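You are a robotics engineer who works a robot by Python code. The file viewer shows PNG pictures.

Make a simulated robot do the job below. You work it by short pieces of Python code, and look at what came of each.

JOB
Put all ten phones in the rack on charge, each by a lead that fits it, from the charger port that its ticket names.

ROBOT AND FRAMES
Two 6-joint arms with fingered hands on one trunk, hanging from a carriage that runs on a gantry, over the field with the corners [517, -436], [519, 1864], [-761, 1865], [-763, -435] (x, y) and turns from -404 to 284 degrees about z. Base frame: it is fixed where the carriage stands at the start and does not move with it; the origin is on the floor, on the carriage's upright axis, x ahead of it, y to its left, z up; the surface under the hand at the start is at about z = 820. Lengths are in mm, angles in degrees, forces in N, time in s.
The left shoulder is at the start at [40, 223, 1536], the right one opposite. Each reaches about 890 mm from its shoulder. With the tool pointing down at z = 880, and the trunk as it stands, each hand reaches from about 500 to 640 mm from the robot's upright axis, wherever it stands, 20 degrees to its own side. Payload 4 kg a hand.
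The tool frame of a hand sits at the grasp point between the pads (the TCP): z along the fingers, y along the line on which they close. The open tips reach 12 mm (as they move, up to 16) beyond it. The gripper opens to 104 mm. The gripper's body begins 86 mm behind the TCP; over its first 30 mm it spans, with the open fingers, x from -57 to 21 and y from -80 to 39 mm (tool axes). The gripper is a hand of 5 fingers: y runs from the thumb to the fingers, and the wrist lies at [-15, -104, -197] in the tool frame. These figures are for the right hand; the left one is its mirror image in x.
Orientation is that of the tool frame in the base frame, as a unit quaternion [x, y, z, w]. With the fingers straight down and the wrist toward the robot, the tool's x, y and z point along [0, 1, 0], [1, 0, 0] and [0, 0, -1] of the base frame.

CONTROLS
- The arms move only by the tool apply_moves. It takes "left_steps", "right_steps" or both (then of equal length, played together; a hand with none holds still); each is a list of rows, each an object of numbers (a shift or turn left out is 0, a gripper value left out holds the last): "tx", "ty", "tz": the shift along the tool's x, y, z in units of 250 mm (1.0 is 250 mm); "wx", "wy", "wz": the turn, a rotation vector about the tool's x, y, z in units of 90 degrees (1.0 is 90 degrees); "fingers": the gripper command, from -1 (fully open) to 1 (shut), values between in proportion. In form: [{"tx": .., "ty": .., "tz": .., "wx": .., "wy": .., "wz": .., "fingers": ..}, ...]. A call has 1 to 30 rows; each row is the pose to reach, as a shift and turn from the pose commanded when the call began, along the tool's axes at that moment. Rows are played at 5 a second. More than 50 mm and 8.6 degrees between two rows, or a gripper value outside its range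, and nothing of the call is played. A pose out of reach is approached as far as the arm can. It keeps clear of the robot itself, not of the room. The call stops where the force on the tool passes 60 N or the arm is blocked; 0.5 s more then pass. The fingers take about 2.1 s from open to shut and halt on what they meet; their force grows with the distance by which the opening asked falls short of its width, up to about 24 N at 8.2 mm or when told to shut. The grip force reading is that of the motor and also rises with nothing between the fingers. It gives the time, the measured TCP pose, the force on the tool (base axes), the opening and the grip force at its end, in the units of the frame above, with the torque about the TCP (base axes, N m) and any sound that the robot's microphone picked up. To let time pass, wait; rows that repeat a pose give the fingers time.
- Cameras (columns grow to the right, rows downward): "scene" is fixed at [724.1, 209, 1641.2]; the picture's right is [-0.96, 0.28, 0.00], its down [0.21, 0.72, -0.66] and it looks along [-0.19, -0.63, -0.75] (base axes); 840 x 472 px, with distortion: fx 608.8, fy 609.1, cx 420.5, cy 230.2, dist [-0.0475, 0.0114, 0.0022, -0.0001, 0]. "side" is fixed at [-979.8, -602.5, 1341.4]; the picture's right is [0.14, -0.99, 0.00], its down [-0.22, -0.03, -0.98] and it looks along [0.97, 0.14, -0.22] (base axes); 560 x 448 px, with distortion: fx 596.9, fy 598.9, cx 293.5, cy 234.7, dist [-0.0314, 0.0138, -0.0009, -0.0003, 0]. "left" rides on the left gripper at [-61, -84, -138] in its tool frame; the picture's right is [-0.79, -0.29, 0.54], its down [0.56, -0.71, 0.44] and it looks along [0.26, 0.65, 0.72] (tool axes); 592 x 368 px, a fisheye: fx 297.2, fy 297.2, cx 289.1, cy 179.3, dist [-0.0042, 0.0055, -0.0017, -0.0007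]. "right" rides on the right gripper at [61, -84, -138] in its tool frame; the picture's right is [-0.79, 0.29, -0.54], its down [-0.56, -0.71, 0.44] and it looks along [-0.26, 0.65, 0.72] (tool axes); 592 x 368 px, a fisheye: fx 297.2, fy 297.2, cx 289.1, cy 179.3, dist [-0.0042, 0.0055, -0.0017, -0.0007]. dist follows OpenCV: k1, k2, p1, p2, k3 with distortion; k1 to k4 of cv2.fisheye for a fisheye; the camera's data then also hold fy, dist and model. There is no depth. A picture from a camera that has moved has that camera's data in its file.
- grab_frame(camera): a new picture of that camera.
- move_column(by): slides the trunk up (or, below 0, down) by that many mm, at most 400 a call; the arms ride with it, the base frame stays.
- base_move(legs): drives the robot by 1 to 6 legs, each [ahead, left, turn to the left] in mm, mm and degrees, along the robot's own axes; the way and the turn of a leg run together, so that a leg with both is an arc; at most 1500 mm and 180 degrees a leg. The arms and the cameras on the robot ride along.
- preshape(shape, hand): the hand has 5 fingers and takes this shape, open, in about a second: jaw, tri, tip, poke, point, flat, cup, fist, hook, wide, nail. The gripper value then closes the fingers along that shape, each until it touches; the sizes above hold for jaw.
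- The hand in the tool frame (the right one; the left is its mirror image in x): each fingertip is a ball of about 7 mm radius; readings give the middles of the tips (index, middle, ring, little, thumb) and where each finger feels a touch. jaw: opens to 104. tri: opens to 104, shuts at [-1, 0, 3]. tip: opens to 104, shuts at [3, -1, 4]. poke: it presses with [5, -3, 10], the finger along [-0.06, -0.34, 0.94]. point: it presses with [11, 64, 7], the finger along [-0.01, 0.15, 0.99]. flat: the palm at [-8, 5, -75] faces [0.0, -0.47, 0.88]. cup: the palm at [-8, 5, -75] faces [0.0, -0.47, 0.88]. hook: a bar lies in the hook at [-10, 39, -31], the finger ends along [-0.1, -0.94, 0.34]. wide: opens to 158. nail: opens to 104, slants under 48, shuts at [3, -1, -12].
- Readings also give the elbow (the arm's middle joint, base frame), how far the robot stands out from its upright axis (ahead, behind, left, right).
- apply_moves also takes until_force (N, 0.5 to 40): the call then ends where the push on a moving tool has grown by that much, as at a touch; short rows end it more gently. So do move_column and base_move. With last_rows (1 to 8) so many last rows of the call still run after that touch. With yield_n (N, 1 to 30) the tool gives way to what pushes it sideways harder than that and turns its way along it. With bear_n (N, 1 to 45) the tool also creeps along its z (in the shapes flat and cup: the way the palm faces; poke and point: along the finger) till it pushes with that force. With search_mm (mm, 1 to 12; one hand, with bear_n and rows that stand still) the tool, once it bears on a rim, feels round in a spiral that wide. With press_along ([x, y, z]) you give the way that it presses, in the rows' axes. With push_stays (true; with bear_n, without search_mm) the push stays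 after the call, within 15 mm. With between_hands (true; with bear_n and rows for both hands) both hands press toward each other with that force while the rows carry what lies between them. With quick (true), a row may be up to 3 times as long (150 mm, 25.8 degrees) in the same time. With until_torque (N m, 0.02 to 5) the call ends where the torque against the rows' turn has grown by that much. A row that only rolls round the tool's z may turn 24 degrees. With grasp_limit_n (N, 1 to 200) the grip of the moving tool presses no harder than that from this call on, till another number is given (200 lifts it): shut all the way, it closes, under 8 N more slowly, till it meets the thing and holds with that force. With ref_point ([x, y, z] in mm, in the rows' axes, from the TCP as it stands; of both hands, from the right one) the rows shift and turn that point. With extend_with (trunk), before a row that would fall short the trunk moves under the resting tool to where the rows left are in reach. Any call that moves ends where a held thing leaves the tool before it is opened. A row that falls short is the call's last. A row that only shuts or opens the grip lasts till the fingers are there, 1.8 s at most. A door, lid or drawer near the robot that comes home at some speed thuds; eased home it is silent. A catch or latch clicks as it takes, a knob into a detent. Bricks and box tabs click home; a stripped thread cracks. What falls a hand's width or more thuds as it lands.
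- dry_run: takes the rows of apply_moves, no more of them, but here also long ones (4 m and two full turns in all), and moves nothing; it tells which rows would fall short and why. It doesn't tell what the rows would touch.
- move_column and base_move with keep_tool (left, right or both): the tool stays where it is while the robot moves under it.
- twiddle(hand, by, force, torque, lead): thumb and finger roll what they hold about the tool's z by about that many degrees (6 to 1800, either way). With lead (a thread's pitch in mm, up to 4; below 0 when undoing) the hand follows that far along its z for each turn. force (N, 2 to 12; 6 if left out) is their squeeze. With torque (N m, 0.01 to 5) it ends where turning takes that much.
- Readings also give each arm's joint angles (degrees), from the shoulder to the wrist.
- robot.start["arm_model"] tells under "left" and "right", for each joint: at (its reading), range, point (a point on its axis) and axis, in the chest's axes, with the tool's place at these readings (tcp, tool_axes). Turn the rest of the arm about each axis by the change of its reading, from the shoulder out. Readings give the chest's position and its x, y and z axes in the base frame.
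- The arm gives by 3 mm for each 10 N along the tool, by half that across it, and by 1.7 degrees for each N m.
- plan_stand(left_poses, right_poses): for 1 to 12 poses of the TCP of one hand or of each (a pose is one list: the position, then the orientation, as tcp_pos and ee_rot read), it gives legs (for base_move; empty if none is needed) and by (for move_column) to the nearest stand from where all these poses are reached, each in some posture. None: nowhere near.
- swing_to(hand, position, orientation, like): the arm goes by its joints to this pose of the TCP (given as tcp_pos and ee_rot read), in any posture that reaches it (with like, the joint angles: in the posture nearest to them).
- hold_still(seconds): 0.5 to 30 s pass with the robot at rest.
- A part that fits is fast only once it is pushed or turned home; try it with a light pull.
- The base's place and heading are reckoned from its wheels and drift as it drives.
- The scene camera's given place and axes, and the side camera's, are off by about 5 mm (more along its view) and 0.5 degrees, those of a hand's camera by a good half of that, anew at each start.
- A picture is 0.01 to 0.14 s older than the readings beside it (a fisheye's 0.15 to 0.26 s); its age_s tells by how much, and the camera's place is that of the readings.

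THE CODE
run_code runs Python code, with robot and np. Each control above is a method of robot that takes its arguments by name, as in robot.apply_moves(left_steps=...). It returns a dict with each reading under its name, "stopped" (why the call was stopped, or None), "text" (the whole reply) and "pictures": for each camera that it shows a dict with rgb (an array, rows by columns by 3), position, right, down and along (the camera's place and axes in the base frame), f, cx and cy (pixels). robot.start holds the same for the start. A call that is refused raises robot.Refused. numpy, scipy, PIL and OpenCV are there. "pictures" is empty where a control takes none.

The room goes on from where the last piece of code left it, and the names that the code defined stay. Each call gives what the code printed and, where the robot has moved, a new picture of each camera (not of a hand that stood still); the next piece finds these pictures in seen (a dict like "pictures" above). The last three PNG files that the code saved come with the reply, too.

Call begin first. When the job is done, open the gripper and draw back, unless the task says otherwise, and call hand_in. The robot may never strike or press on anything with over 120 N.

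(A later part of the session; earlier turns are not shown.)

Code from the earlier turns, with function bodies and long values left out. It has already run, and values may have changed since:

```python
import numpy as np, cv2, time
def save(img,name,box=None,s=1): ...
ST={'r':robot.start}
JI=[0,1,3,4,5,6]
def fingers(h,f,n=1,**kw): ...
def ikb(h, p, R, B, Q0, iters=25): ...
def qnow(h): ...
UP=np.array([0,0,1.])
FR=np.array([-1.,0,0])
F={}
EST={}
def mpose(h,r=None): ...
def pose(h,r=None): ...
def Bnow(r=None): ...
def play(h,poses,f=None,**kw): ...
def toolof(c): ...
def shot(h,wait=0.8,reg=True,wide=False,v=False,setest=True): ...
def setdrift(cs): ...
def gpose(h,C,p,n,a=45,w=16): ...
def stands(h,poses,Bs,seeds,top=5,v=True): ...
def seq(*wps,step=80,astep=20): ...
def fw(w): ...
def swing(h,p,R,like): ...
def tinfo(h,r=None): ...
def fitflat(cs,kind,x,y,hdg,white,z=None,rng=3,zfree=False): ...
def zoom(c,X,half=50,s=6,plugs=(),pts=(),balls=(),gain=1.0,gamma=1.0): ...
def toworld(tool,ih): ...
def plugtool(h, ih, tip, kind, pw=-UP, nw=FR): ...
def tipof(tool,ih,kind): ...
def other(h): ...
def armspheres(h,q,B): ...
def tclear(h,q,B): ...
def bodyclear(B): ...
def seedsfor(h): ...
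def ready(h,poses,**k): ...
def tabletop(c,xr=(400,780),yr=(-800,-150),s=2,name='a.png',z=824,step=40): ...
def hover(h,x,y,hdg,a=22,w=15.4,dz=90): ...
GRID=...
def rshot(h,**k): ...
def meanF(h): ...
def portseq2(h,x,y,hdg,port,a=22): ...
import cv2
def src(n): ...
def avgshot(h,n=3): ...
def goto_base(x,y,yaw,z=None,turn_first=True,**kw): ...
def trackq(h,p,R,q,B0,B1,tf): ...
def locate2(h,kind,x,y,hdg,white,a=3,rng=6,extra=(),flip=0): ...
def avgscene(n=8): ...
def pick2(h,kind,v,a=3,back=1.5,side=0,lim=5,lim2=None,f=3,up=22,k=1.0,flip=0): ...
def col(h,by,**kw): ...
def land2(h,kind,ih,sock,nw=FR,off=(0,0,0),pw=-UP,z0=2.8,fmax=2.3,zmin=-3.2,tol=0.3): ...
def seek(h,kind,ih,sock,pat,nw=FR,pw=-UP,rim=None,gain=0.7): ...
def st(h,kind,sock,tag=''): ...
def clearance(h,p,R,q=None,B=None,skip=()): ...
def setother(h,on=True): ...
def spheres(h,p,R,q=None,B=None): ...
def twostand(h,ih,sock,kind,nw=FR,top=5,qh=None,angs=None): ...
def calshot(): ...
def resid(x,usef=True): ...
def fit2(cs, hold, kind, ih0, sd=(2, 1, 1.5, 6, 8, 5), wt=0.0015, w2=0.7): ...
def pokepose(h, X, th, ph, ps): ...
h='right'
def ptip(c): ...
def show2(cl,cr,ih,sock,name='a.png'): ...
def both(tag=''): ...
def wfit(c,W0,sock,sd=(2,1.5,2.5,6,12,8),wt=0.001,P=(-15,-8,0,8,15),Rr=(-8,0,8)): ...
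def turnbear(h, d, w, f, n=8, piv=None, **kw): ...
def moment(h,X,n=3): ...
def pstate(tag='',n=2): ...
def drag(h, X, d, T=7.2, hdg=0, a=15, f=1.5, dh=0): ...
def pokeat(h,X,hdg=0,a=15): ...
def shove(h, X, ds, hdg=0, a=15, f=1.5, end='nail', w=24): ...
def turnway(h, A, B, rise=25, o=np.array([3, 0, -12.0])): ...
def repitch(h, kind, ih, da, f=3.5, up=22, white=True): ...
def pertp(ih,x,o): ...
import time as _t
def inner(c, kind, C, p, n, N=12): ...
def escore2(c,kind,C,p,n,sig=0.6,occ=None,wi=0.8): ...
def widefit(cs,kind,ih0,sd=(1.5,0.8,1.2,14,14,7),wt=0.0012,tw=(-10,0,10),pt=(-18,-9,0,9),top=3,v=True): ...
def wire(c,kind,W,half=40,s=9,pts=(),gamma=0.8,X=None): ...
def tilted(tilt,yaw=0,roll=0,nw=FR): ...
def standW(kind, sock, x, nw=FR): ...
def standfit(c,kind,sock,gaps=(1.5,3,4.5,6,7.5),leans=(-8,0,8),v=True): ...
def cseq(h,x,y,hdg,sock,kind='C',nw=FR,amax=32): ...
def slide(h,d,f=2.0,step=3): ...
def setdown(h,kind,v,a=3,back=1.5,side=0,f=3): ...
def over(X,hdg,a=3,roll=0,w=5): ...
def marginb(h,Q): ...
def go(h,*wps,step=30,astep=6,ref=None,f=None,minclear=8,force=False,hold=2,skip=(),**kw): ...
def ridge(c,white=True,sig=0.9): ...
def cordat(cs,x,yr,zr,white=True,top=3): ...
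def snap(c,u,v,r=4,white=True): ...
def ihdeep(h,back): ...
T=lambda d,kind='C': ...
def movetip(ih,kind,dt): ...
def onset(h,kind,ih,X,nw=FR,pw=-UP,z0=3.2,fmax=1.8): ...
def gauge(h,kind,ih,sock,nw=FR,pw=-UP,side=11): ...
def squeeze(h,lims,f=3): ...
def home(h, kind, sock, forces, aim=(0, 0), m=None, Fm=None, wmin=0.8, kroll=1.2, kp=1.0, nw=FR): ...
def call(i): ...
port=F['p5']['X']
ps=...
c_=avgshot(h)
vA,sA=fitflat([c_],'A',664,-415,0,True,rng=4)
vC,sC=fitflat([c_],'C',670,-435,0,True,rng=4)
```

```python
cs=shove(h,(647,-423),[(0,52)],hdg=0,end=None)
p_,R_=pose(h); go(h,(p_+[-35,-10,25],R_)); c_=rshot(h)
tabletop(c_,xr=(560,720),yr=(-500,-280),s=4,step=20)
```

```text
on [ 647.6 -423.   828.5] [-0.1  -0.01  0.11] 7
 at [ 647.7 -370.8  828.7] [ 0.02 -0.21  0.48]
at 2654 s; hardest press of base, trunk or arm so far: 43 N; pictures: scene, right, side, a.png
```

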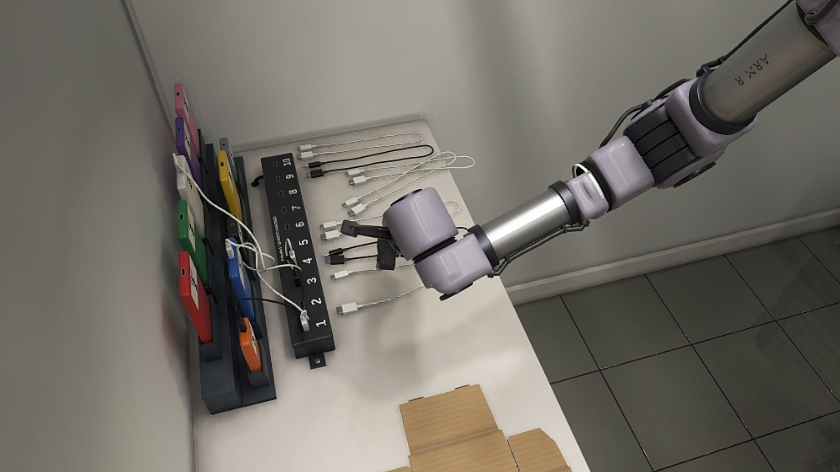

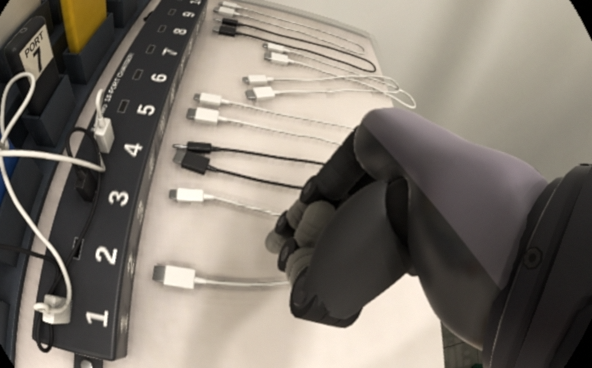

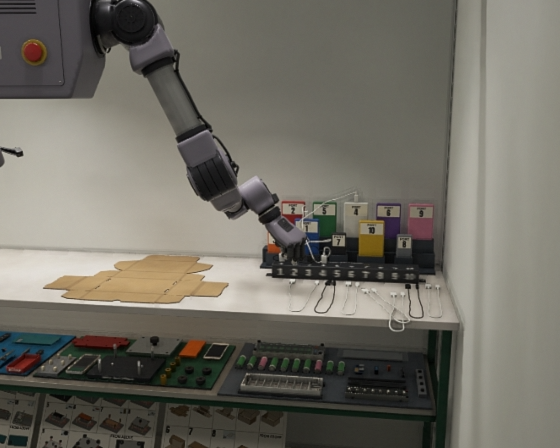

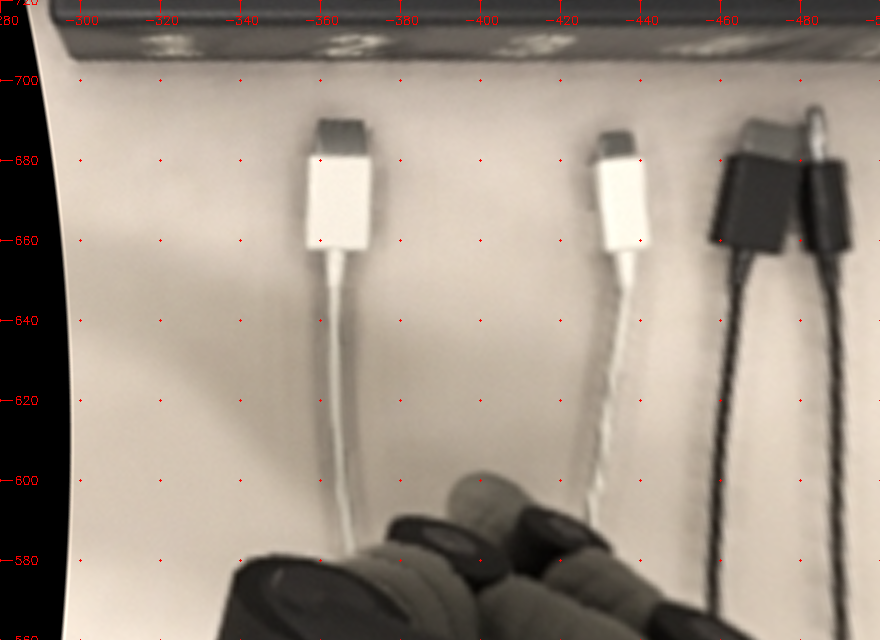

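```python
cs=shove(h,(648,-376),[(0,50)],hdg=0,end=None)
cs=shove(h,(648,-449.5),[(0,58)],hdg=0,end='nail',w=25)
v,c_=locate2(h,'A',669,-319,3,True,rng=6)
tabletop(c_,xr=(560,720),yr=(-500,-280),s=4,step=20)
```

```text
on [ 647.1 -375.5  826.7] [-0.3   0.1   3.44] 6
 at [ 647.6 -326.9  827.5] [ 0.2  -0.82  2.21]
 on [ 648.1 -453.1  828.2] [-0.21  0.39  1.2 ] 8
 at [ 649.1 -393.2  828.7] [-0.59 -0.76  2.64]
flat [ 667.6  -318.66    8.17] 0.298 n 4
at 2688 s; hardest press of base, trunk or arm so far: 43 N; pictures: scene, right, side, a.png
```

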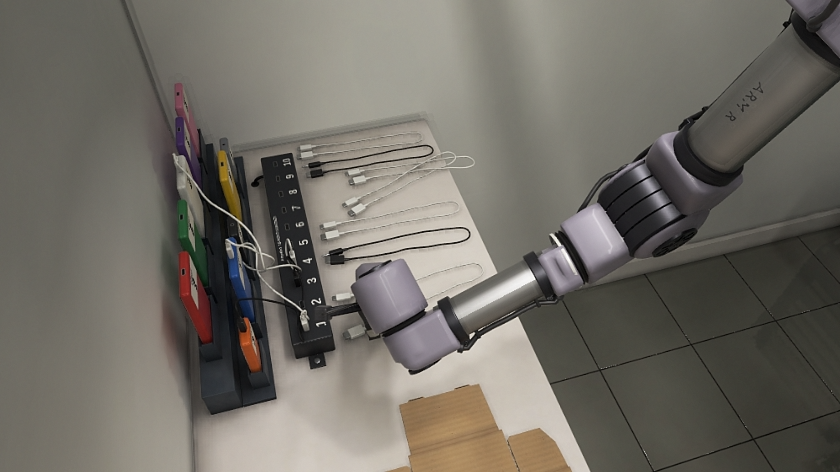

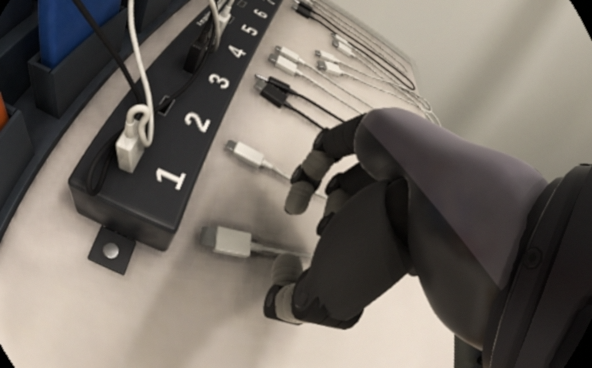

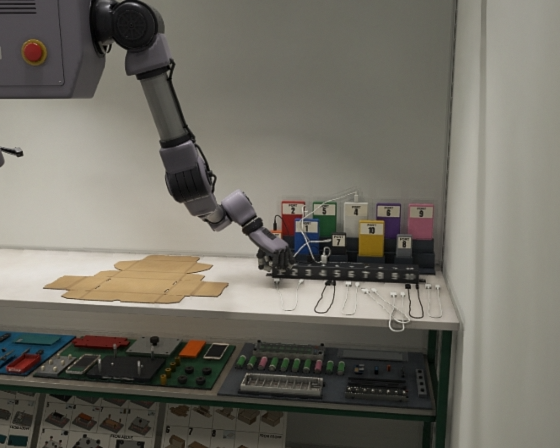

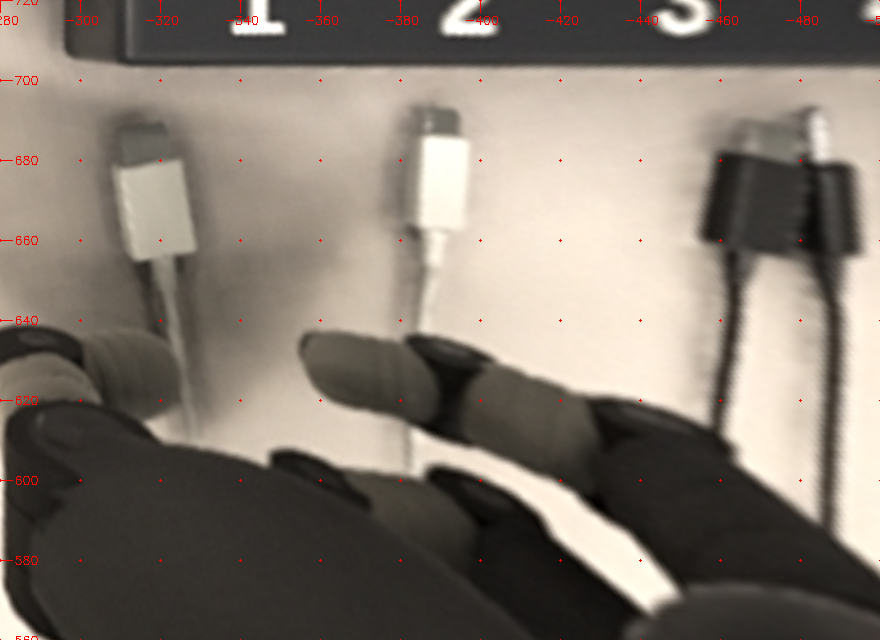

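```python
ih,cs=pick2(h,'A',v,a=3,back=5.5,lim=5,lim2=12)
if ih is not None:
    print('a',np.degrees(np.arcsin(ih[1][2])))
    save(np.hstack([zoom(c_,c_['W'][1],45,6,[c_['W']])]+[wire(k,'A',toworld(toolof(k),ih),45,6) for k in cs[1:]]),'a.png')
    p_,R_=pose(h); A_=(p_+[-15,0,60],R_); B_=plugtool(h,ih,port+[-75,30,70],'A',*tilted(12))
    mids=turnway(h,A_,B_)
```

```text
r w 25.0 g 0.0 F [0.19, -0.28, 2.95] I [7.7, 19.5, -12.9] T [-0.1, -20.2, -13.1] touch [[4.5, 16.2, -4.7], None, None, None, [4.9, -17.6, -5.1]] [] 
 tips [array([ 664.15, -340.24,  828.16]), array([ 659.43, -300.06,  828.44])] 3
r w 11.3 g 11.4 F [-0.62, 0.91, 2.96] I [6.9, 9.4, -11.8] T [0.0, -14.7, -13.8] touch [[4.3, 5.7, -8.6], None, None, None, [1.3, -10.4, -12.8]] [] 
r w 10.7 g 12.5 F [-0.16, -0.19, 0.06] I [6.9, 9.4, -11.8] T [-0.1, -13.9, -14.1] touch [[4.7, 5.7, -10.3], None, None, None, [0.4, -9.3, -12.8]] [] 
 in hand [ 0.34  0.02  0.36 -1.58  0.34  2.09] 0.17
  (array([ 9.82, -5.08, -8.88]), array([ 0.96, -0.27,  0.05]), array([ 0.04, -0.04, -1.  ]))
a 2.9816863719489555
  turn 170 {'n': 40, 'bad': (32, 25), 'margin': 0, 'jump': 27, 'clear': (38.0, 'charger', 7, 0), 'q': array([   7.,   48.,    0.,    9., -164.,  -91.,  171.])}
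  turn 190 {'n': 44, 'bad': (25, 2), 'margin': 0, 'jump': 25, 'clear': (38.0, 'charger', 7, 0), 'q': array([ -7.,  49.,   0.,  36., 164., -77., 172.])}
at 2700 s; hardest press of base, trunk or arm so far: 43 N; pictures: scene, right, side, a.png
```

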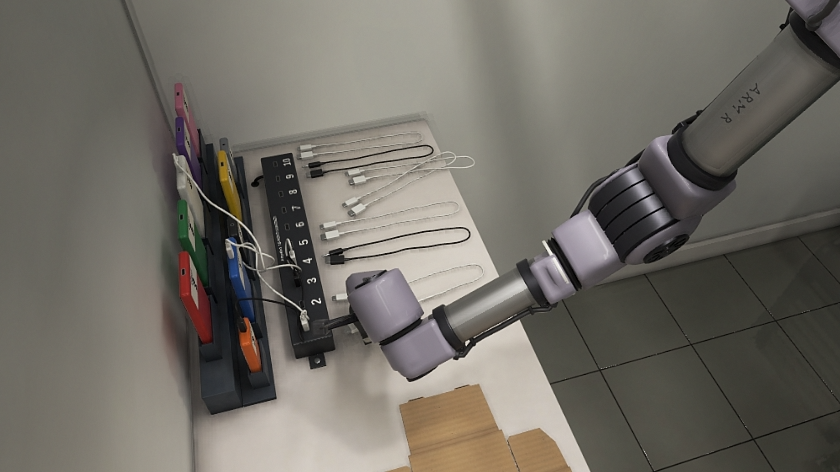

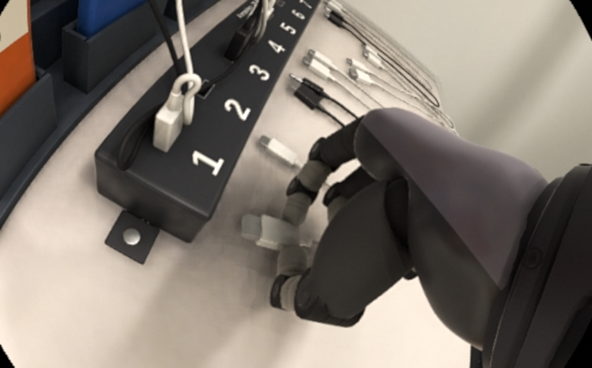

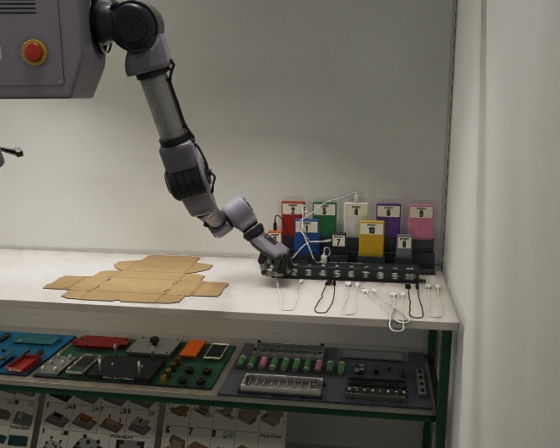

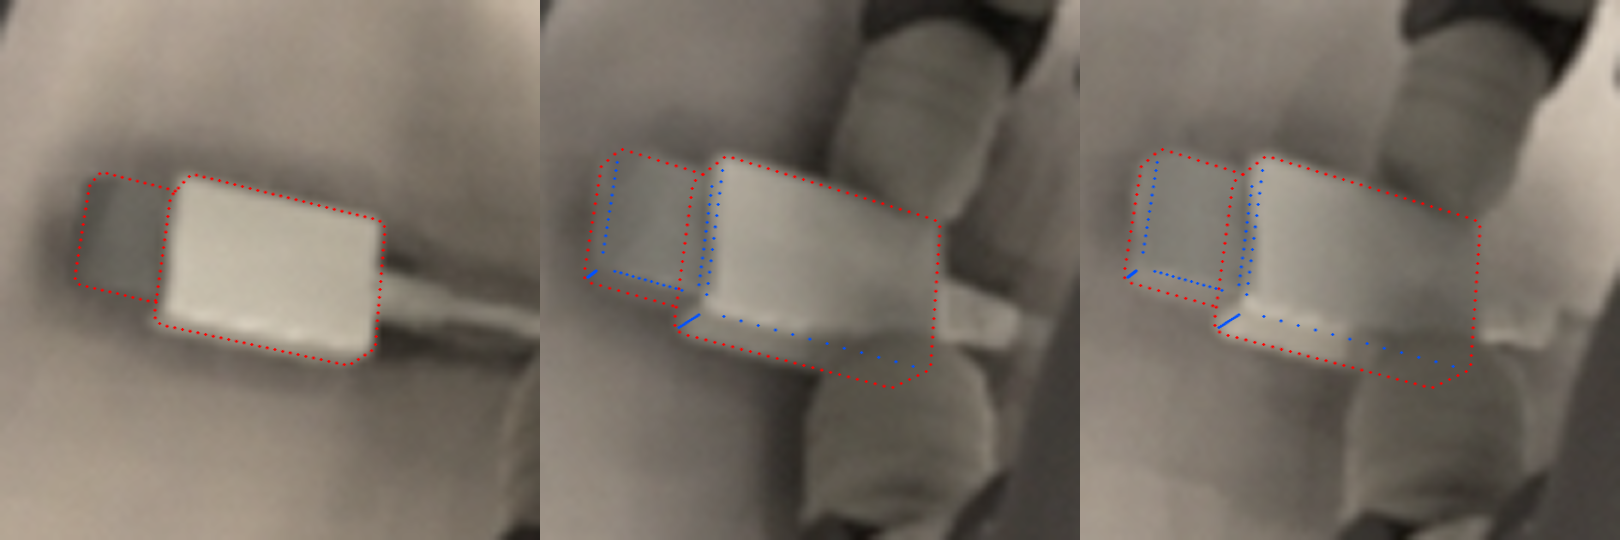

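```python
print(src('jrows')); print(src('swing')); print(src('jline')); print(src('armspheres')); print(src('seedsfor')); print(src('track')); print(src('trackq'))
pw,nw=tilted(12); T=lambda d:plugtool(h,ih,port+np.array(d,float),'A',pw,nw)
ps=seq(T([-75,30,90]),T([-25,0,60]),T([0,0,0]),plugtool(h,ih,port+[-7,0,-8],'A',*tilted(24)),gpose(h,port+[-60,0,85],-UP,FR,55,15.4),gpose(h,port+[0,0,32],-UP,FR,55,15.4))
out=stands(h,ps,GRID[h],seedsfor(h),top=8); print(np.round(qnow(h)),Bnow())
print(sorted({(int(np.sign(o[5][5]))) for o in out}))
```

```text
#71 def jrows(h,q1):
    ps,cl=jposes(h,[q1],step=30,astep=6.5); c0=clearance(h,*pose(h),qnow(h),Bnow())[0]
    if cl[0]<min(20,c0-5): raise RuntimeError('joint path too close %s'%(cl,))
    r=play(h,ps+[ps[-1]]*2); e=qnow(h)-q1
    if np.abs(e).max()>14: raise RuntimeError('joints off %s asked %s %s'%(np.round(qnow(h)),np.round(q1),rest(r)))

#21 def swing(h,p,R,like):
    pb=DR['R'].T@(np.array(p)-DR['t']); r=upd(robot.swing_to(hand=h,position=[float(x) for x in pb],orientation=quat(DR['R'].T@R),like=[float(x) for x in like])); EST[h]=None
    if r['stopped']: print('STOPPED',r['stopped'])
    return r

#71 def jline(h,q0,q1,B,n=14,fn=None):
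    fn=fn or (lambda q:clearance(h,*armspheres(h,q,B),q,B)[0]); return min(fn(q0+(q1-q0)*s) for s in np.linspace(0,1,n)[1:])

#68 def armspheres(h,q,B):
    pp,RR,_,_=fkb(h,np.array(q,float)[None]); Rc=Rz(B[3]); return Rc@pp[0]+B[:3],Rc@RR[0]

#68 def seedsfor(h):
    S_=np.array([[0,20,0,70,a,b,c] for a,b,c in ((120,60,-30),(-50,-60,130),(-30,40,0),(-90,65,105),(90,-55,-100),(0,-50,20),(130,60,-130))],float)
    if h=='left': S_=np.array([[0,20,0,70,a,b,c] for a,b,c in ((120,60,-30),(-50,-60,130),(-30,40,0),(-90,65,105),(90,-55,-100),(0,-50,20),(130,60,-130),(-50,-60,-130),(130,70,30))],float)
    return S_

#78 def track(h,B1,tf):
    p,R=pose(h); q=qnow(h); m=99; c=999
    for B in bpath(Bnow(),np.array(B1,float),tf):
        Q,E=ikb(h,p,R,B,q,20)
        if E[0]>1.5 or np.abs(Q[0]-q).max()>35: return -1,q
        q=Q[0]; m=min(m,marginb(h,Q)[0],abs(q[5])*1.5,armclear(h,Q,B[None])[0]/2,(tclear(other(h),qnow(other(h)),B)-20),bodyclear(B)-20)
    return m,q

#157 def trackq(h,p,R,q,B0,B1,tf):
    m=99; oh=other(h); qo=qnow(oh)
    for B in bpath(B0,np.array(B1,float),tf):
        Q,E=ikb(h,p,R,B,q,20)
        if E[0]>1.5 or np.abs(Q[0]-q).max()>35: return -1,q
        q=Q[0]; m=min(m,marginb(h,Q)[0],abs(q[5])*1.5,armclear(h,Q,B[None])[0]/2,tclear(oh,qo,B)-20,bodyclear(B)-20)
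    return m,q

43 [ 200. -120. 1390.    0.] margin 43 clear 88 q5 39 [-16  29  86 -40  39  -7] [ 14  30  53 -89  61  45]
43 [ 200. -120. 1390.    0.] margin 43 clear 88 q5 39 [-16  29  86 -40  39  -7] [ 14  30  53 -89  61  45]
43 [ 200. -120. 1390.    0.] margin 43 clear 88 q5 39 [-16  29  86 -40  39  -7] [ 14  30  53 -89  61  45]
43 [ 200. -120. 1390.    0.] margin 43 clear 88 q5 39 [-16  29  86 -40  39  -7] [ 14  30  53 -89  61  45]
43 [ 150. -170. 1390.   10.] margin 45 clear 87 q5 29 [-21  30  91 -27  29 -17] [  9  35  56 -82  53  49]
43 [ 150. -170. 1390.   10.] margin 45 clear 87 q5 29 [-21  30  91 -27  29 -17] [  9  35  56 -82  53  49]
43 [ 150. -170. 1390.   10.] margin 45 clear 87 q5 29 [-21  30  91 -27  29 -17] [  9  35  56 -82  53  49]
43 [ 150. -170. 1390.   10.] margin 45 clear 87 q5 29 [-21  30  91 -27  29 -17] [  9  35  56 -82  53  49]
[  7.  14.   0.  56. -23. -70. 112.] [ 199.99  119.92 1488.9    10.11]
[-1, 1]
at 2700 s; hardest press of base, trunk or arm so far: 43 N; pictures: none, as the robot has not moved
```

```python
PO=np.array([3,-1,-12.])
def pinchof(h,q,B):
    p,R=armspheres(h,q,B); return p+R@(PO*[1 if h=='right' else -1,1,1])
def spinpath(h,q0,q1,B,rise=20,n=None):
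    # wrist joints run straight, the arm keeps the pinch on a line
    P0,P1=pinchof(h,q0,B),pinchof(h,q1,B); n=n or int(max(np.abs(q1-q0).max()/4,np.linalg.norm(P1-P0)/15,4)); q=q0.copy(); Q=[]; ix=[0,1,3]
    for s in np.linspace(0,1,n+1)[1:]:
        q=q.copy(); q[4:]=q0[4:]+(q1[4:]-q0[4:])*s; X=P0+(P1-P0)*s+[0,0,rise*np.sin(np.pi*s)]
        for it in range(12):
            e=X-pinchof(h,q,B)
            if np.linalg.norm(e)<0.3: break
            J=np.stack([(pinchof(h,q+np.eye(7)[j]*0.2,B)-(X-e))/0.2 for j in ix],1); q[ix]+=np.clip(np.linalg.solve(J.T@J+0.05*np.eye(3),J.T@e),-8,8)
        if np.linalg.norm(e)>3: return None,-1,-1
        Q.append(q)
    Q=np.array(Q); m=marginb(h,Q).min(); cl=min(min(clearance(h,*armspheres(h,q,B),q,B)[0],tclear(h,q,B)) for q in Q[::2])
    return Q,m,cl
def spinrun(h,Q):
    B=Bnow(); EST[h]=None; far=np.abs(Q[:,5])>=19
    def rows(Qs):
        if len(Qs)==0: return
        ps=seq(mpose(h),*[armspheres(h,q,B) for q in Qs],step=25,astep=6)[1:]; r=play(h,ps+[ps[-1]]*2); EST[h]=None
        if r['stopped'] or np.abs(qnow(h)-Qs[-1]).max()>14: raise RuntimeError('spin off %s %s %s'%(r['stopped'],np.round(qnow(h)),np.round(Qs[-1])))
    if far.all(): rows(Q); return
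    i=np.argmin(far); j=len(far)-np.argmin(far[::-1]); j=min(j,len(Q)-1)
    rows(Q[:i]); swing(h,*armspheres(h,Q[j],B),Q[j]); rows(Q[j+1:])
def spinplan(h,A,ps,top=14,v=True):
    # from pose A (reached in the present posture) to ps[0], at a stand that serves all of ps
    B0=Bnow(); qa,E=ikb(h,*A,B0,qnow(h),40); qa=qa[0]; out=stands(h,ps,GRID[h],seedsfor(h),v=False); seen_=set(); res=[]
    out=[o for o in out if bodyclear(o[1])>40]; out.sort(key=lambda o:-(min(o[0],30)-np.linalg.norm(o[1][:3]-B0[:3])/150-abs(o[1][3]-B0[3])/20))
    for o in out:
        key=(tuple(o[1]),int(np.sign(o[5][5])),int(round(o[5][4]/60)))
        if key in seen_: continue
        seen_.add(key)
        if len(seen_)>top: break
        for tf in (True,False):
            mm,q_=trackq(h,*A,qa,B0,o[1],tf)
            if mm>=6:
                Q,m,cl=spinpath(h,q_,o[5],o[1])
                if Q is not None: res.append((min(o[0],mm+10,m+5,cl/1.5,30)-np.abs(o[5]-q_)[4:].sum()/100,'base first',o[1],tf,Q,(round(o[0]),round(mm),round(m),round(cl))))
                break
        qb,E=ikb(h,*ps[0],B0,o[5],40); qb=qb[0]
        if E[0]<1.5:
            for tf in (True,False):
                mm,q_=trackq(h,*ps[0],qb,B0,o[1],tf)
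                if mm>=6 and np.abs(q_-o[5]).max()<5:
                    Q,m,cl=spinpath(h,qa,qb,B0)
                    if Q is not None: res.append((min(o[0],mm+10,m+5,cl/1.5,30)-np.abs(qb-qa)[4:].sum()/100,'spin first',o[1],tf,Q,(round(o[0]),round(mm),round(m),round(cl))))
                    break
    res.sort(key=lambda r:-r[0])
    if v:
        for r in res[:3]: print(round(r[0],1),r[1],r[2],r[5],np.round(r[4][0][JI]).astype(int),np.round(r[4][-1][JI]).astype(int))
    return res[0] if res else None
def spingo(h,A,pl,ps):
    go(h,A,step=15,minclear=-14); _,order,B,tf,Q,_=pl; same=np.abs(B-Bnow()).max()<6
    if order=='base first' and not same: goto_base(B[0],B[1],B[3],B[2],tf,keep_tool=h); EST[h]=None
    qb,E=ikb(h,*ps[0],Bnow(),Q[-1],40); Q,m,cl=spinpath(h,qnow(h),qb[0],Bnow())
    if Q is None or m<3 or cl<8: raise RuntimeError('spin refused %s %s'%(m,cl))
    spinrun(h,Q)
    if order!='base first' and not same: goto_base(B[0],B[1],B[3],B[2],tf,keep_tool=h); EST[h]=None
    c=rshot(h,wide=True)
    if c['n']>=5: setdrift([c])
    tinfo(h); return c
t0=_t.time(); A_=(pose(h)[0]+[-25,-40,85],pose(h)[1]); pl=spinplan(h,A_,ps); print(_t.time()-t0)
```

```text
20.345084190368652
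at 2700 s; hardest press of base, trunk or arm so far: 43 N; pictures: none, as the robot has not moved
```

```python
B0=Bnow(); qa=ikb(h,*A_,B0,qnow(h),40)[0][0]; print(np.round(qa))
o=stands(h,ps,GRID[h],seedsfor(h),v=False)[0]
for tf in (True,False): print(trackq(h,*A_,qa,B0,o[1],tf))
qb,E=ikb(h,*ps[0],B0,o[5],40); print(np.round(qb),E,marginb(h,qb))
for tf in (True,False): print(trackq(h,*ps[0],qb[0],B0,o[1],tf))
for Bm in ([200,0,1440,5],[200,-20,1440,0],[200,30,1440,0],[200,-70,1440,0],[200,30,1390,0],[200,-20,1390,0]):
    Bm=np.array(Bm,float); m1,q1=trackq(h,*A_,qa,B0,Bm,True); qb,E=ikb(h,*ps[0],Bm,o[5],40); m2,q2=trackq(h,*ps[0],qb[0],Bm,o[1],True)
    Q,m,cl=spinpath(h,q1,qb[0],Bm) if m1>0 else (None,0,0); print(Bm,round(m1),round(m2),round(m),round(cl),np.round(q1),np.round(qb[0]))
```

```text
[ -5.  24.   0.  82. -12. -85. 108.]
(np.float64(-26.83652621952585), array([  7.39, -21.22,   0.  ,  88.8 , -57.9 , -95.81,  91.71]))
(np.float64(-26.836526219525886), array([  7.39, -21.22,   0.  ,  88.8 , -57.9 , -95.81,  91.71]))
[[ -6.  40.   0.  28. -16.  80. -19.]] [54.23] [26.]
(-1, array([ -5.98,  40.03,   0.  ,  28.  , -15.51,  79.83, -19.32]))
(-1, array([ -5.98,  40.03,   0.  ,  28.  , -15.51,  79.83, -19.32]))
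[ 200.    0. 1440.    5.] 9 42 10 49 [  3.   3.   0.  90. -34. -96.  98.] [-15.  38.   0.  61. -19.  57. -21.]
[ 200.  -20. 1440.    0.] -3 42 0 0 [  6.  -5.   0.  85. -42. -92.  95.] [ -8.  33.   0.  61. -31.  57. -15.]
[ 200.   30. 1440.    0.] 7 42 8 49 [  7.   2.   0.  85. -35. -92.  94.] [ -3.  36.   0.  49. -30.  65. -16.]
[ 200.  -70. 1440.    0.] -14 42 0 0 [  6. -12.   0.  84. -49. -92.  96.] [-11.  29.   0.  69. -34.  50. -15.]
[ 200.   30. 1390.    0.] 7 49 9 49 [  8.   2.   0.  93. -35. -99.  89.] [-10.  42.   0.  64. -25.  57. -12.]
[ 200.  -20. 1390.    0.] -4 49 0 0 [  8.  -6.   0.  93. -43. -99.  89.] [-14.  39.   0.  74. -27.  49. -12.]
at 2700 s; hardest press of base, trunk or arm so far: 43 N; pictures: none, as the robot has not moved
```

```python
def spinplan(h,A,ps,top=6,v=True,Bs=None):
    B0=Bnow(); qa,E=ikb(h,*A,B0,qnow(h),40); qa=qa[0]; out=stands(h,ps,GRID[h] if Bs is None else Bs,seedsfor(h),v=False); seen_={}; res=[]
    out=[o for o in out if bodyclear(o[1])>40 and tclear(other(h),qnow(other(h)),o[1])>45]; out.sort(key=lambda o:-(min(o[0],30)-np.linalg.norm(o[1][:3]-B0[:3])/150-abs(o[1][3]-B0[3])/20))
    for o in out:
        key=(int(np.sign(o[5][5])),int(round(o[5][4]/90))); lst=seen_.setdefault(key,[])
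        if len(lst)>=top//2 or any(np.abs(b-o[1]).max()<1 for b in lst) or o[0]<min(12,out[0][0]-2): continue
        lst.append(o[1])
        for s in (0,0.2,0.4,0.6,0.8,1):
            Bm=B0+(o[1]-B0)*s; Bm[0]=min(Bm[0],200); m1,q1=(99,qa) if s==0 else trackq(h,*A,qa,B0,Bm,True)
            if m1<5: break
            qb,E=ikb(h,*ps[0],Bm,o[5],40); qb=qb[0]
            if E[0]>1.5: continue
            m2,q2=(99,o[5]) if s==1 else trackq(h,*ps[0],qb,Bm,o[1],True)
            if m2<5 or np.abs(q2-o[5]).max()>5: continue
            Q,m,cl=spinpath(h,q1,qb,Bm)
            if Q is not None: res.append((min(o[0],m1+10,m2+10,m+5,cl/1.5,28)-np.abs(qb-q1)[4:].sum()/100-(0<s<1),Bm,o[1],Q,(round(o[0]),round(m1),round(m2),round(m),round(cl))))
        if res and max(r[0] for r in res)>19: break
    res.sort(key=lambda r:-r[0])
    if v:
        print('stands',len(out),[round(o[0]) for o in out[:3]])
        for r in res[:2]: print(round(r[0],1),np.round(r[1]),r[2],r[4],np.round(r[3][0][JI]).astype(int),np.round(r[3][-1][JI]).astype(int))
    return res[0] if res else None
def spingo(h,A,pl,ps):
    go(h,A,step=15,minclear=-14); _,Bm,B,Q,_=pl
    if np.abs(Bm-Bnow()).max()>6: goto_base(Bm[0],Bm[1],Bm[3],Bm[2],True,keep_tool=h); EST[h]=None
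    qb,E=ikb(h,*ps[0],Bnow(),Q[-1],40); Q,m,cl=spinpath(h,qnow(h),qb[0],Bnow())
    if Q is None or m<3 or cl<8: raise RuntimeError('spin refused %s %s'%(m,cl))
    spinrun(h,Q)
    if np.abs(B-Bnow()).max()>12: goto_base(B[0],B[1],B[3],B[2],True,keep_tool=h); EST[h]=None
    c=rshot(h,wide=True)
    if c['n']>=5: setdrift([c])
    tinfo(h); return c
ps=seq(T([-85,60,80]),T([-25,0,60]),T([0,0,0]),plugtool(h,ih,port+[-7,0,-8],'A',*tilted(24)),gpose(h,port+[-60,0,85],-UP,FR,55,15.4),gpose(h,port+[0,0,32],-UP,FR,55,15.4))
t0=_t.time(); A_=(pose(h)[0]+[-15,-30,70],pose(h)[1]); pl=spinplan(h,A_,ps); print(_t.time()-t0)
if pl is not None and pl[0]>8: c_=spingo(h,A_,pl,ps); print(np.round(qnow(h)),Bnow(),c_['n'])
```

```text
stands 2021 [32, 32, 32]
21.8 [ 180.   64. 1429.   10.] [ 150.  -20. 1340.   10.] (32, 20, 33, 24, 39) [ -1  17  91 -19 -91 100] [-18  43  55  -9  62 -25]
21.5 [ 190.   92. 1459.   10.] [ 150.  -20. 1340.   10.] (32, 26, 31, 30, 38) [ -3  20  86 -17 -85 102] [ -7  40  33 -16  76 -25]
22.81067657470703
drift yaw -0.06 at work [-0.7   0.59  0.  ]
r w 10.5 g 12.1 F [0.14, -0.11, -0.26] I [7.2, 9.8, -11.7] T [-0.5, -16.1, -13.8] touch [[4.0, 5.7, -9.5], None, None, None, [1.2, -10.9, -13.0]] [] 
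[-33.  53.   0.  93.  12.  34. -37.] [ 150.03  -16.56 1341.4    10.02] 27
at 2723 s; hardest press of base, trunk or arm so far: 43 N; pictures: scene, right, left, side
```

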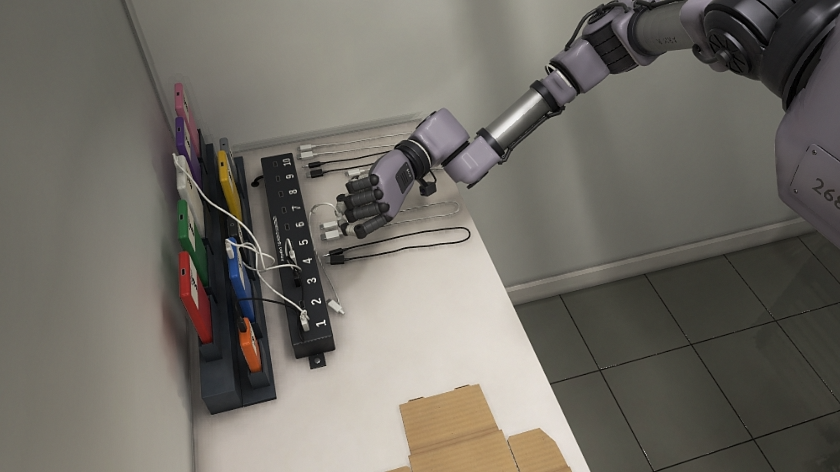

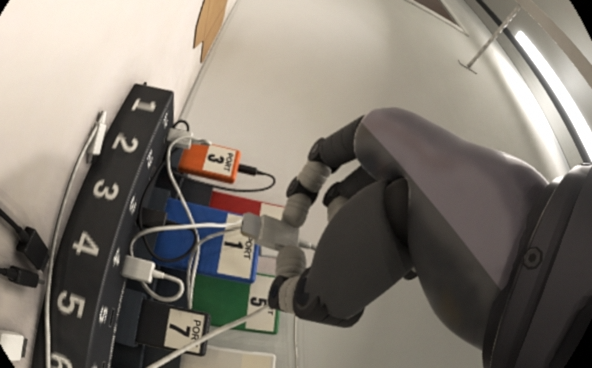

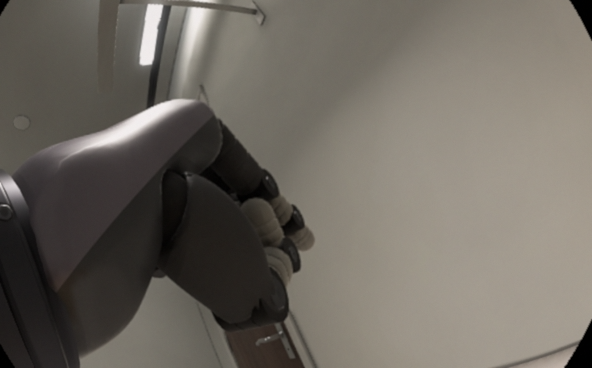

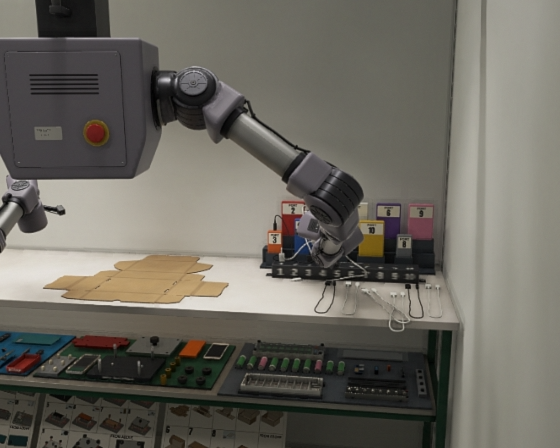

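```python
s1=avgscene(); c_=avgshot(h); sd_=shot('side',wait=0)
save(np.hstack([cv2.resize(s1['rgb'][170:340,260:440],None,fx=5,fy=5,interpolation=cv2.INTER_CUBIC),cv2.resize(sd_['rgb'][190:310,270:400],(920,850),interpolation=cv2.INTER_CUBIC)]),'a.png')
print(tipof(toolof(c_),ih,'A'))
```

```text
[ 652.49 -428.87  939.49]
at 2724 s; hardest press of base, trunk or arm so far: 43 N; pictures: scene, side, a.png
```

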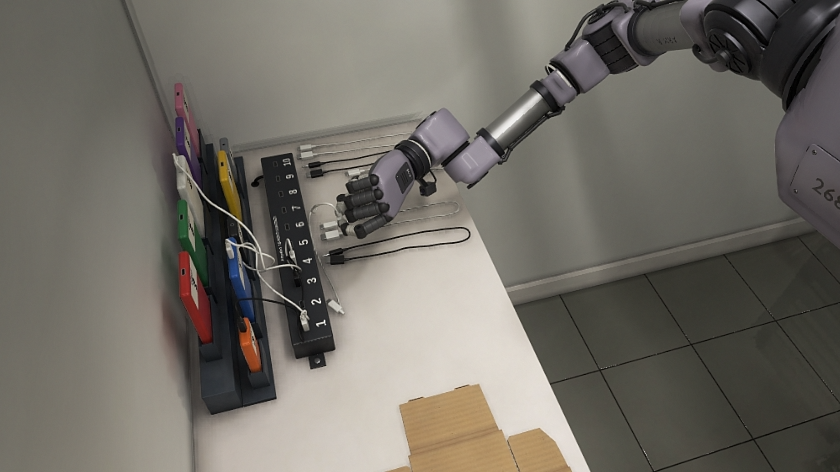

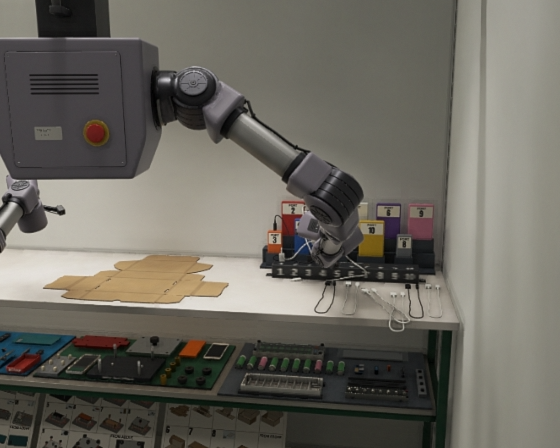

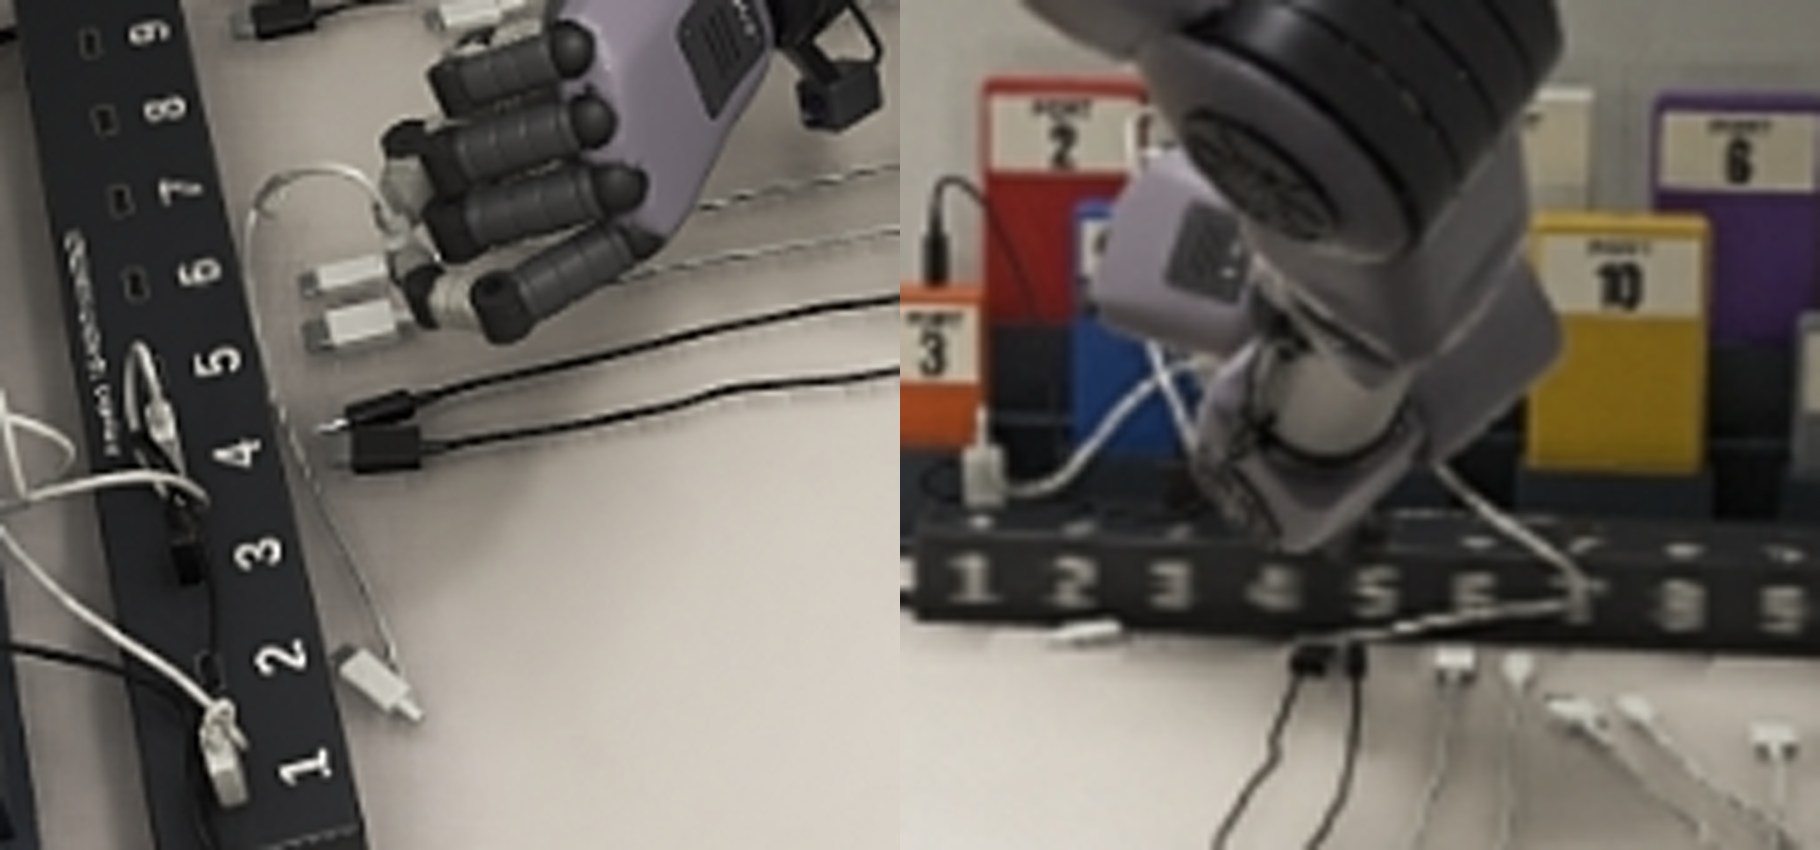

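```python
go(h,T([-40,10,70]),T([-6,-6,45]),T([-4,-4,14]),step=12,minclear=-8); c1=avgshot(h); s1=avgscene(); tinfo(h); print(c1['n'])
ih_=widefit([c1],'A',ih,sd=(1,0.8,1,7,7,5),pt=(-6,0,6),tw=(-6,0,6)); print(ih_)
save(np.hstack([zoom(s1,port+[0,0,20],50,6,pts=[port],gamma=0.7),wire(c1,'A',toworld(toolof(c1),ih),50,6,[port],0.65),wire(c1,'A',toworld(toolof(c1),ih_),50,6,[port],0.65)]),'a.png')
```

```text
r w 10.3 g 11.9 F [0.16, -0.2, 0.69] I [7.2, 9.8, -11.7] T [-0.4, -14.5, -13.6] touch [[4.4, 5.1, -10.4], None, None, None, [1.0, -10.0, -12.9]] [] 
8
 wide [(0.305, [-0.2, 0.7, 0.4, 3.7, 7.7, -5.9]), (0.305, [-0.2, -0.1, -0.5, 2.6, 4.9, -3.0]), (0.297, [1.0, 0.5, 0.2, 5.2, -3.2, 0.0])]
(array([ 9.54, -5.03, -8.32]), array([ 0.97, -0.16,  0.19]), array([ 0.19, -0.01, -0.98]))
at 2728 s; hardest press of base, trunk or arm so far: 43 N; pictures: scene, right, side, a.png
```

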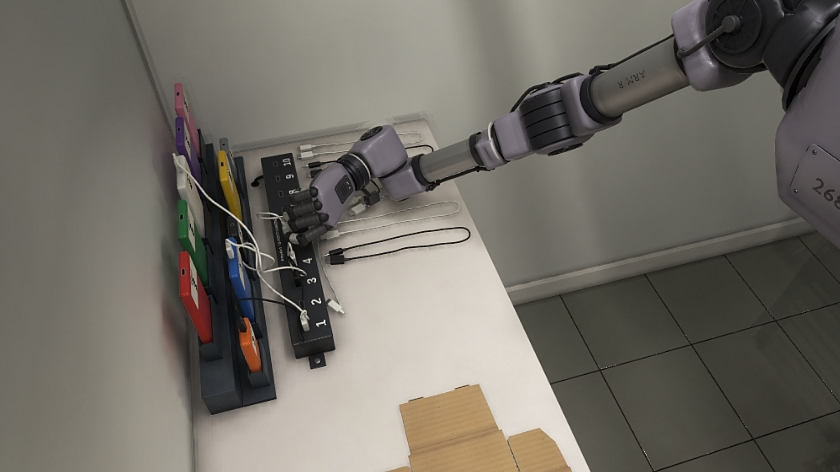

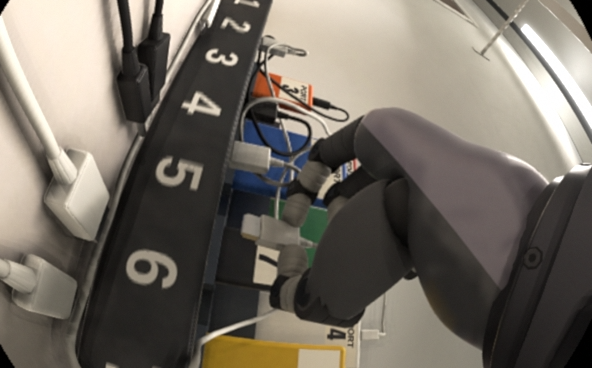

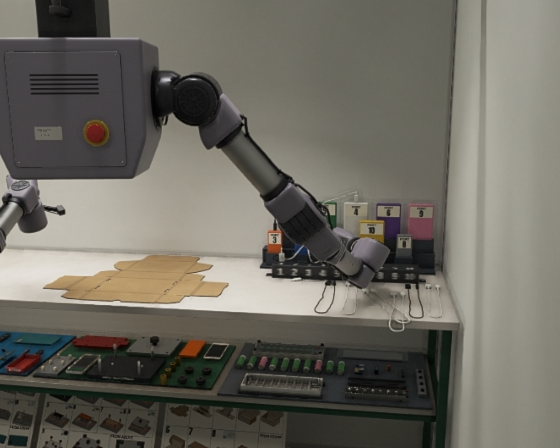

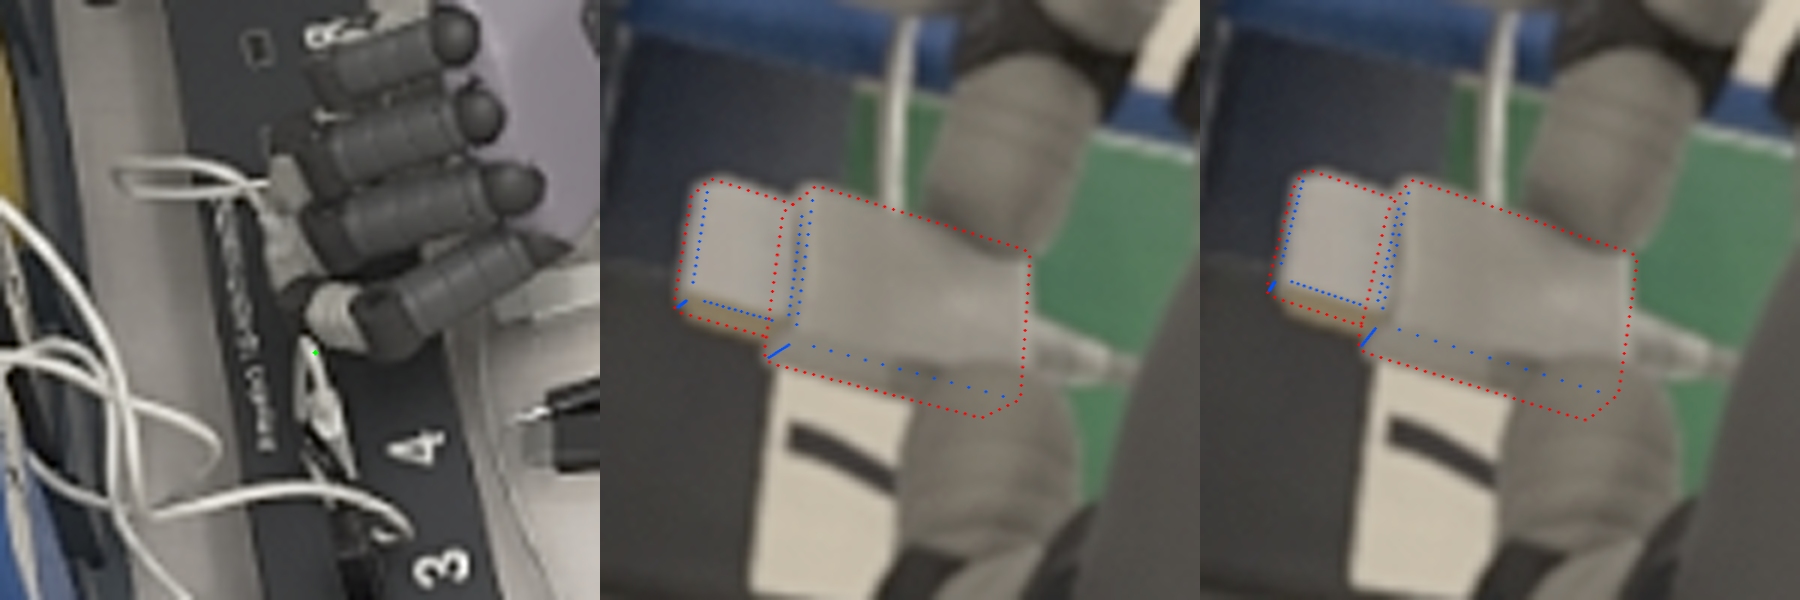

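```python
for t_ in (12,15,18):
    g=plugtool(h,ih,port+[0,0,-2.5],'A',*tilted(t_)); C_,r_=spheres(h,*g); print(t_,np.round(C_[4]),r_[4],clearance(h,*g))
pw,nw=tilted(15); sock=port
go(h,T([-2,-2,6]),step=3,minclear=-9); c_=rshot(h); print(meanF(h),c_['n'])
c_,e,d,tot=land2(h,'A',ih,port,nw,off=(0.3,0,0),pw=pw,zmin=-4,tol=0.4)
c2=avgshot(h); s2=avgscene(); tinfo(h); print(ST['r'][h+'_moment'],c2['tips']-port)
save(np.hstack([zoom(s2,port+[0,0,20],50,6,pts=[port],gamma=0.7),wire(c2,'A',toworld(toolof(c2),ih),50,6,[port],0.65)]),'a.png')
```

```text
12 [ 589. -556.  841.] 26.0 (-5.0, 'table', 4)
15 [ 588. -556.  849.] 26.0 (3.0, 'table', 4)
18 [ 588. -556.  857.] 26.0 (11.0, 'table', 4)
[-0.38 -0.07  0.28] 8
 land [0.3 0. ] 9 [([0.1, -0.4, 0.0], [-0.4, -0.1, 0.3]), ([0.6, -0.2, -0.7], [-0.5, -0.2, 1.6]), ([0.7, -0.5, -1.2], [-0.4, 0.0, 1.5]), ([0.9, -0.7, -1.6], [-0.7, 0.3, 2.2]), ([0.6, -0.4, -2.0], [-0.5, -0.5, 3.0])] d -1.6
r w 10.3 g 11.9 F [-0.09, -0.69, 3.15] I [7.2, 9.8, -11.7] T [-1.5, -15.0, -13.0] touch [[5.4, 5.3, -11.8], None, None, None, [-0.3, -10.1, -13.0]] [] 
[0.03, 0.11, 0.04] [[  5.65  13.06  25.09]
 [  4.4  -13.14  27.11]]
at 2751 s; hardest press of base, trunk or arm so far: 43 N; pictures: scene, right, left, side, a.png
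```

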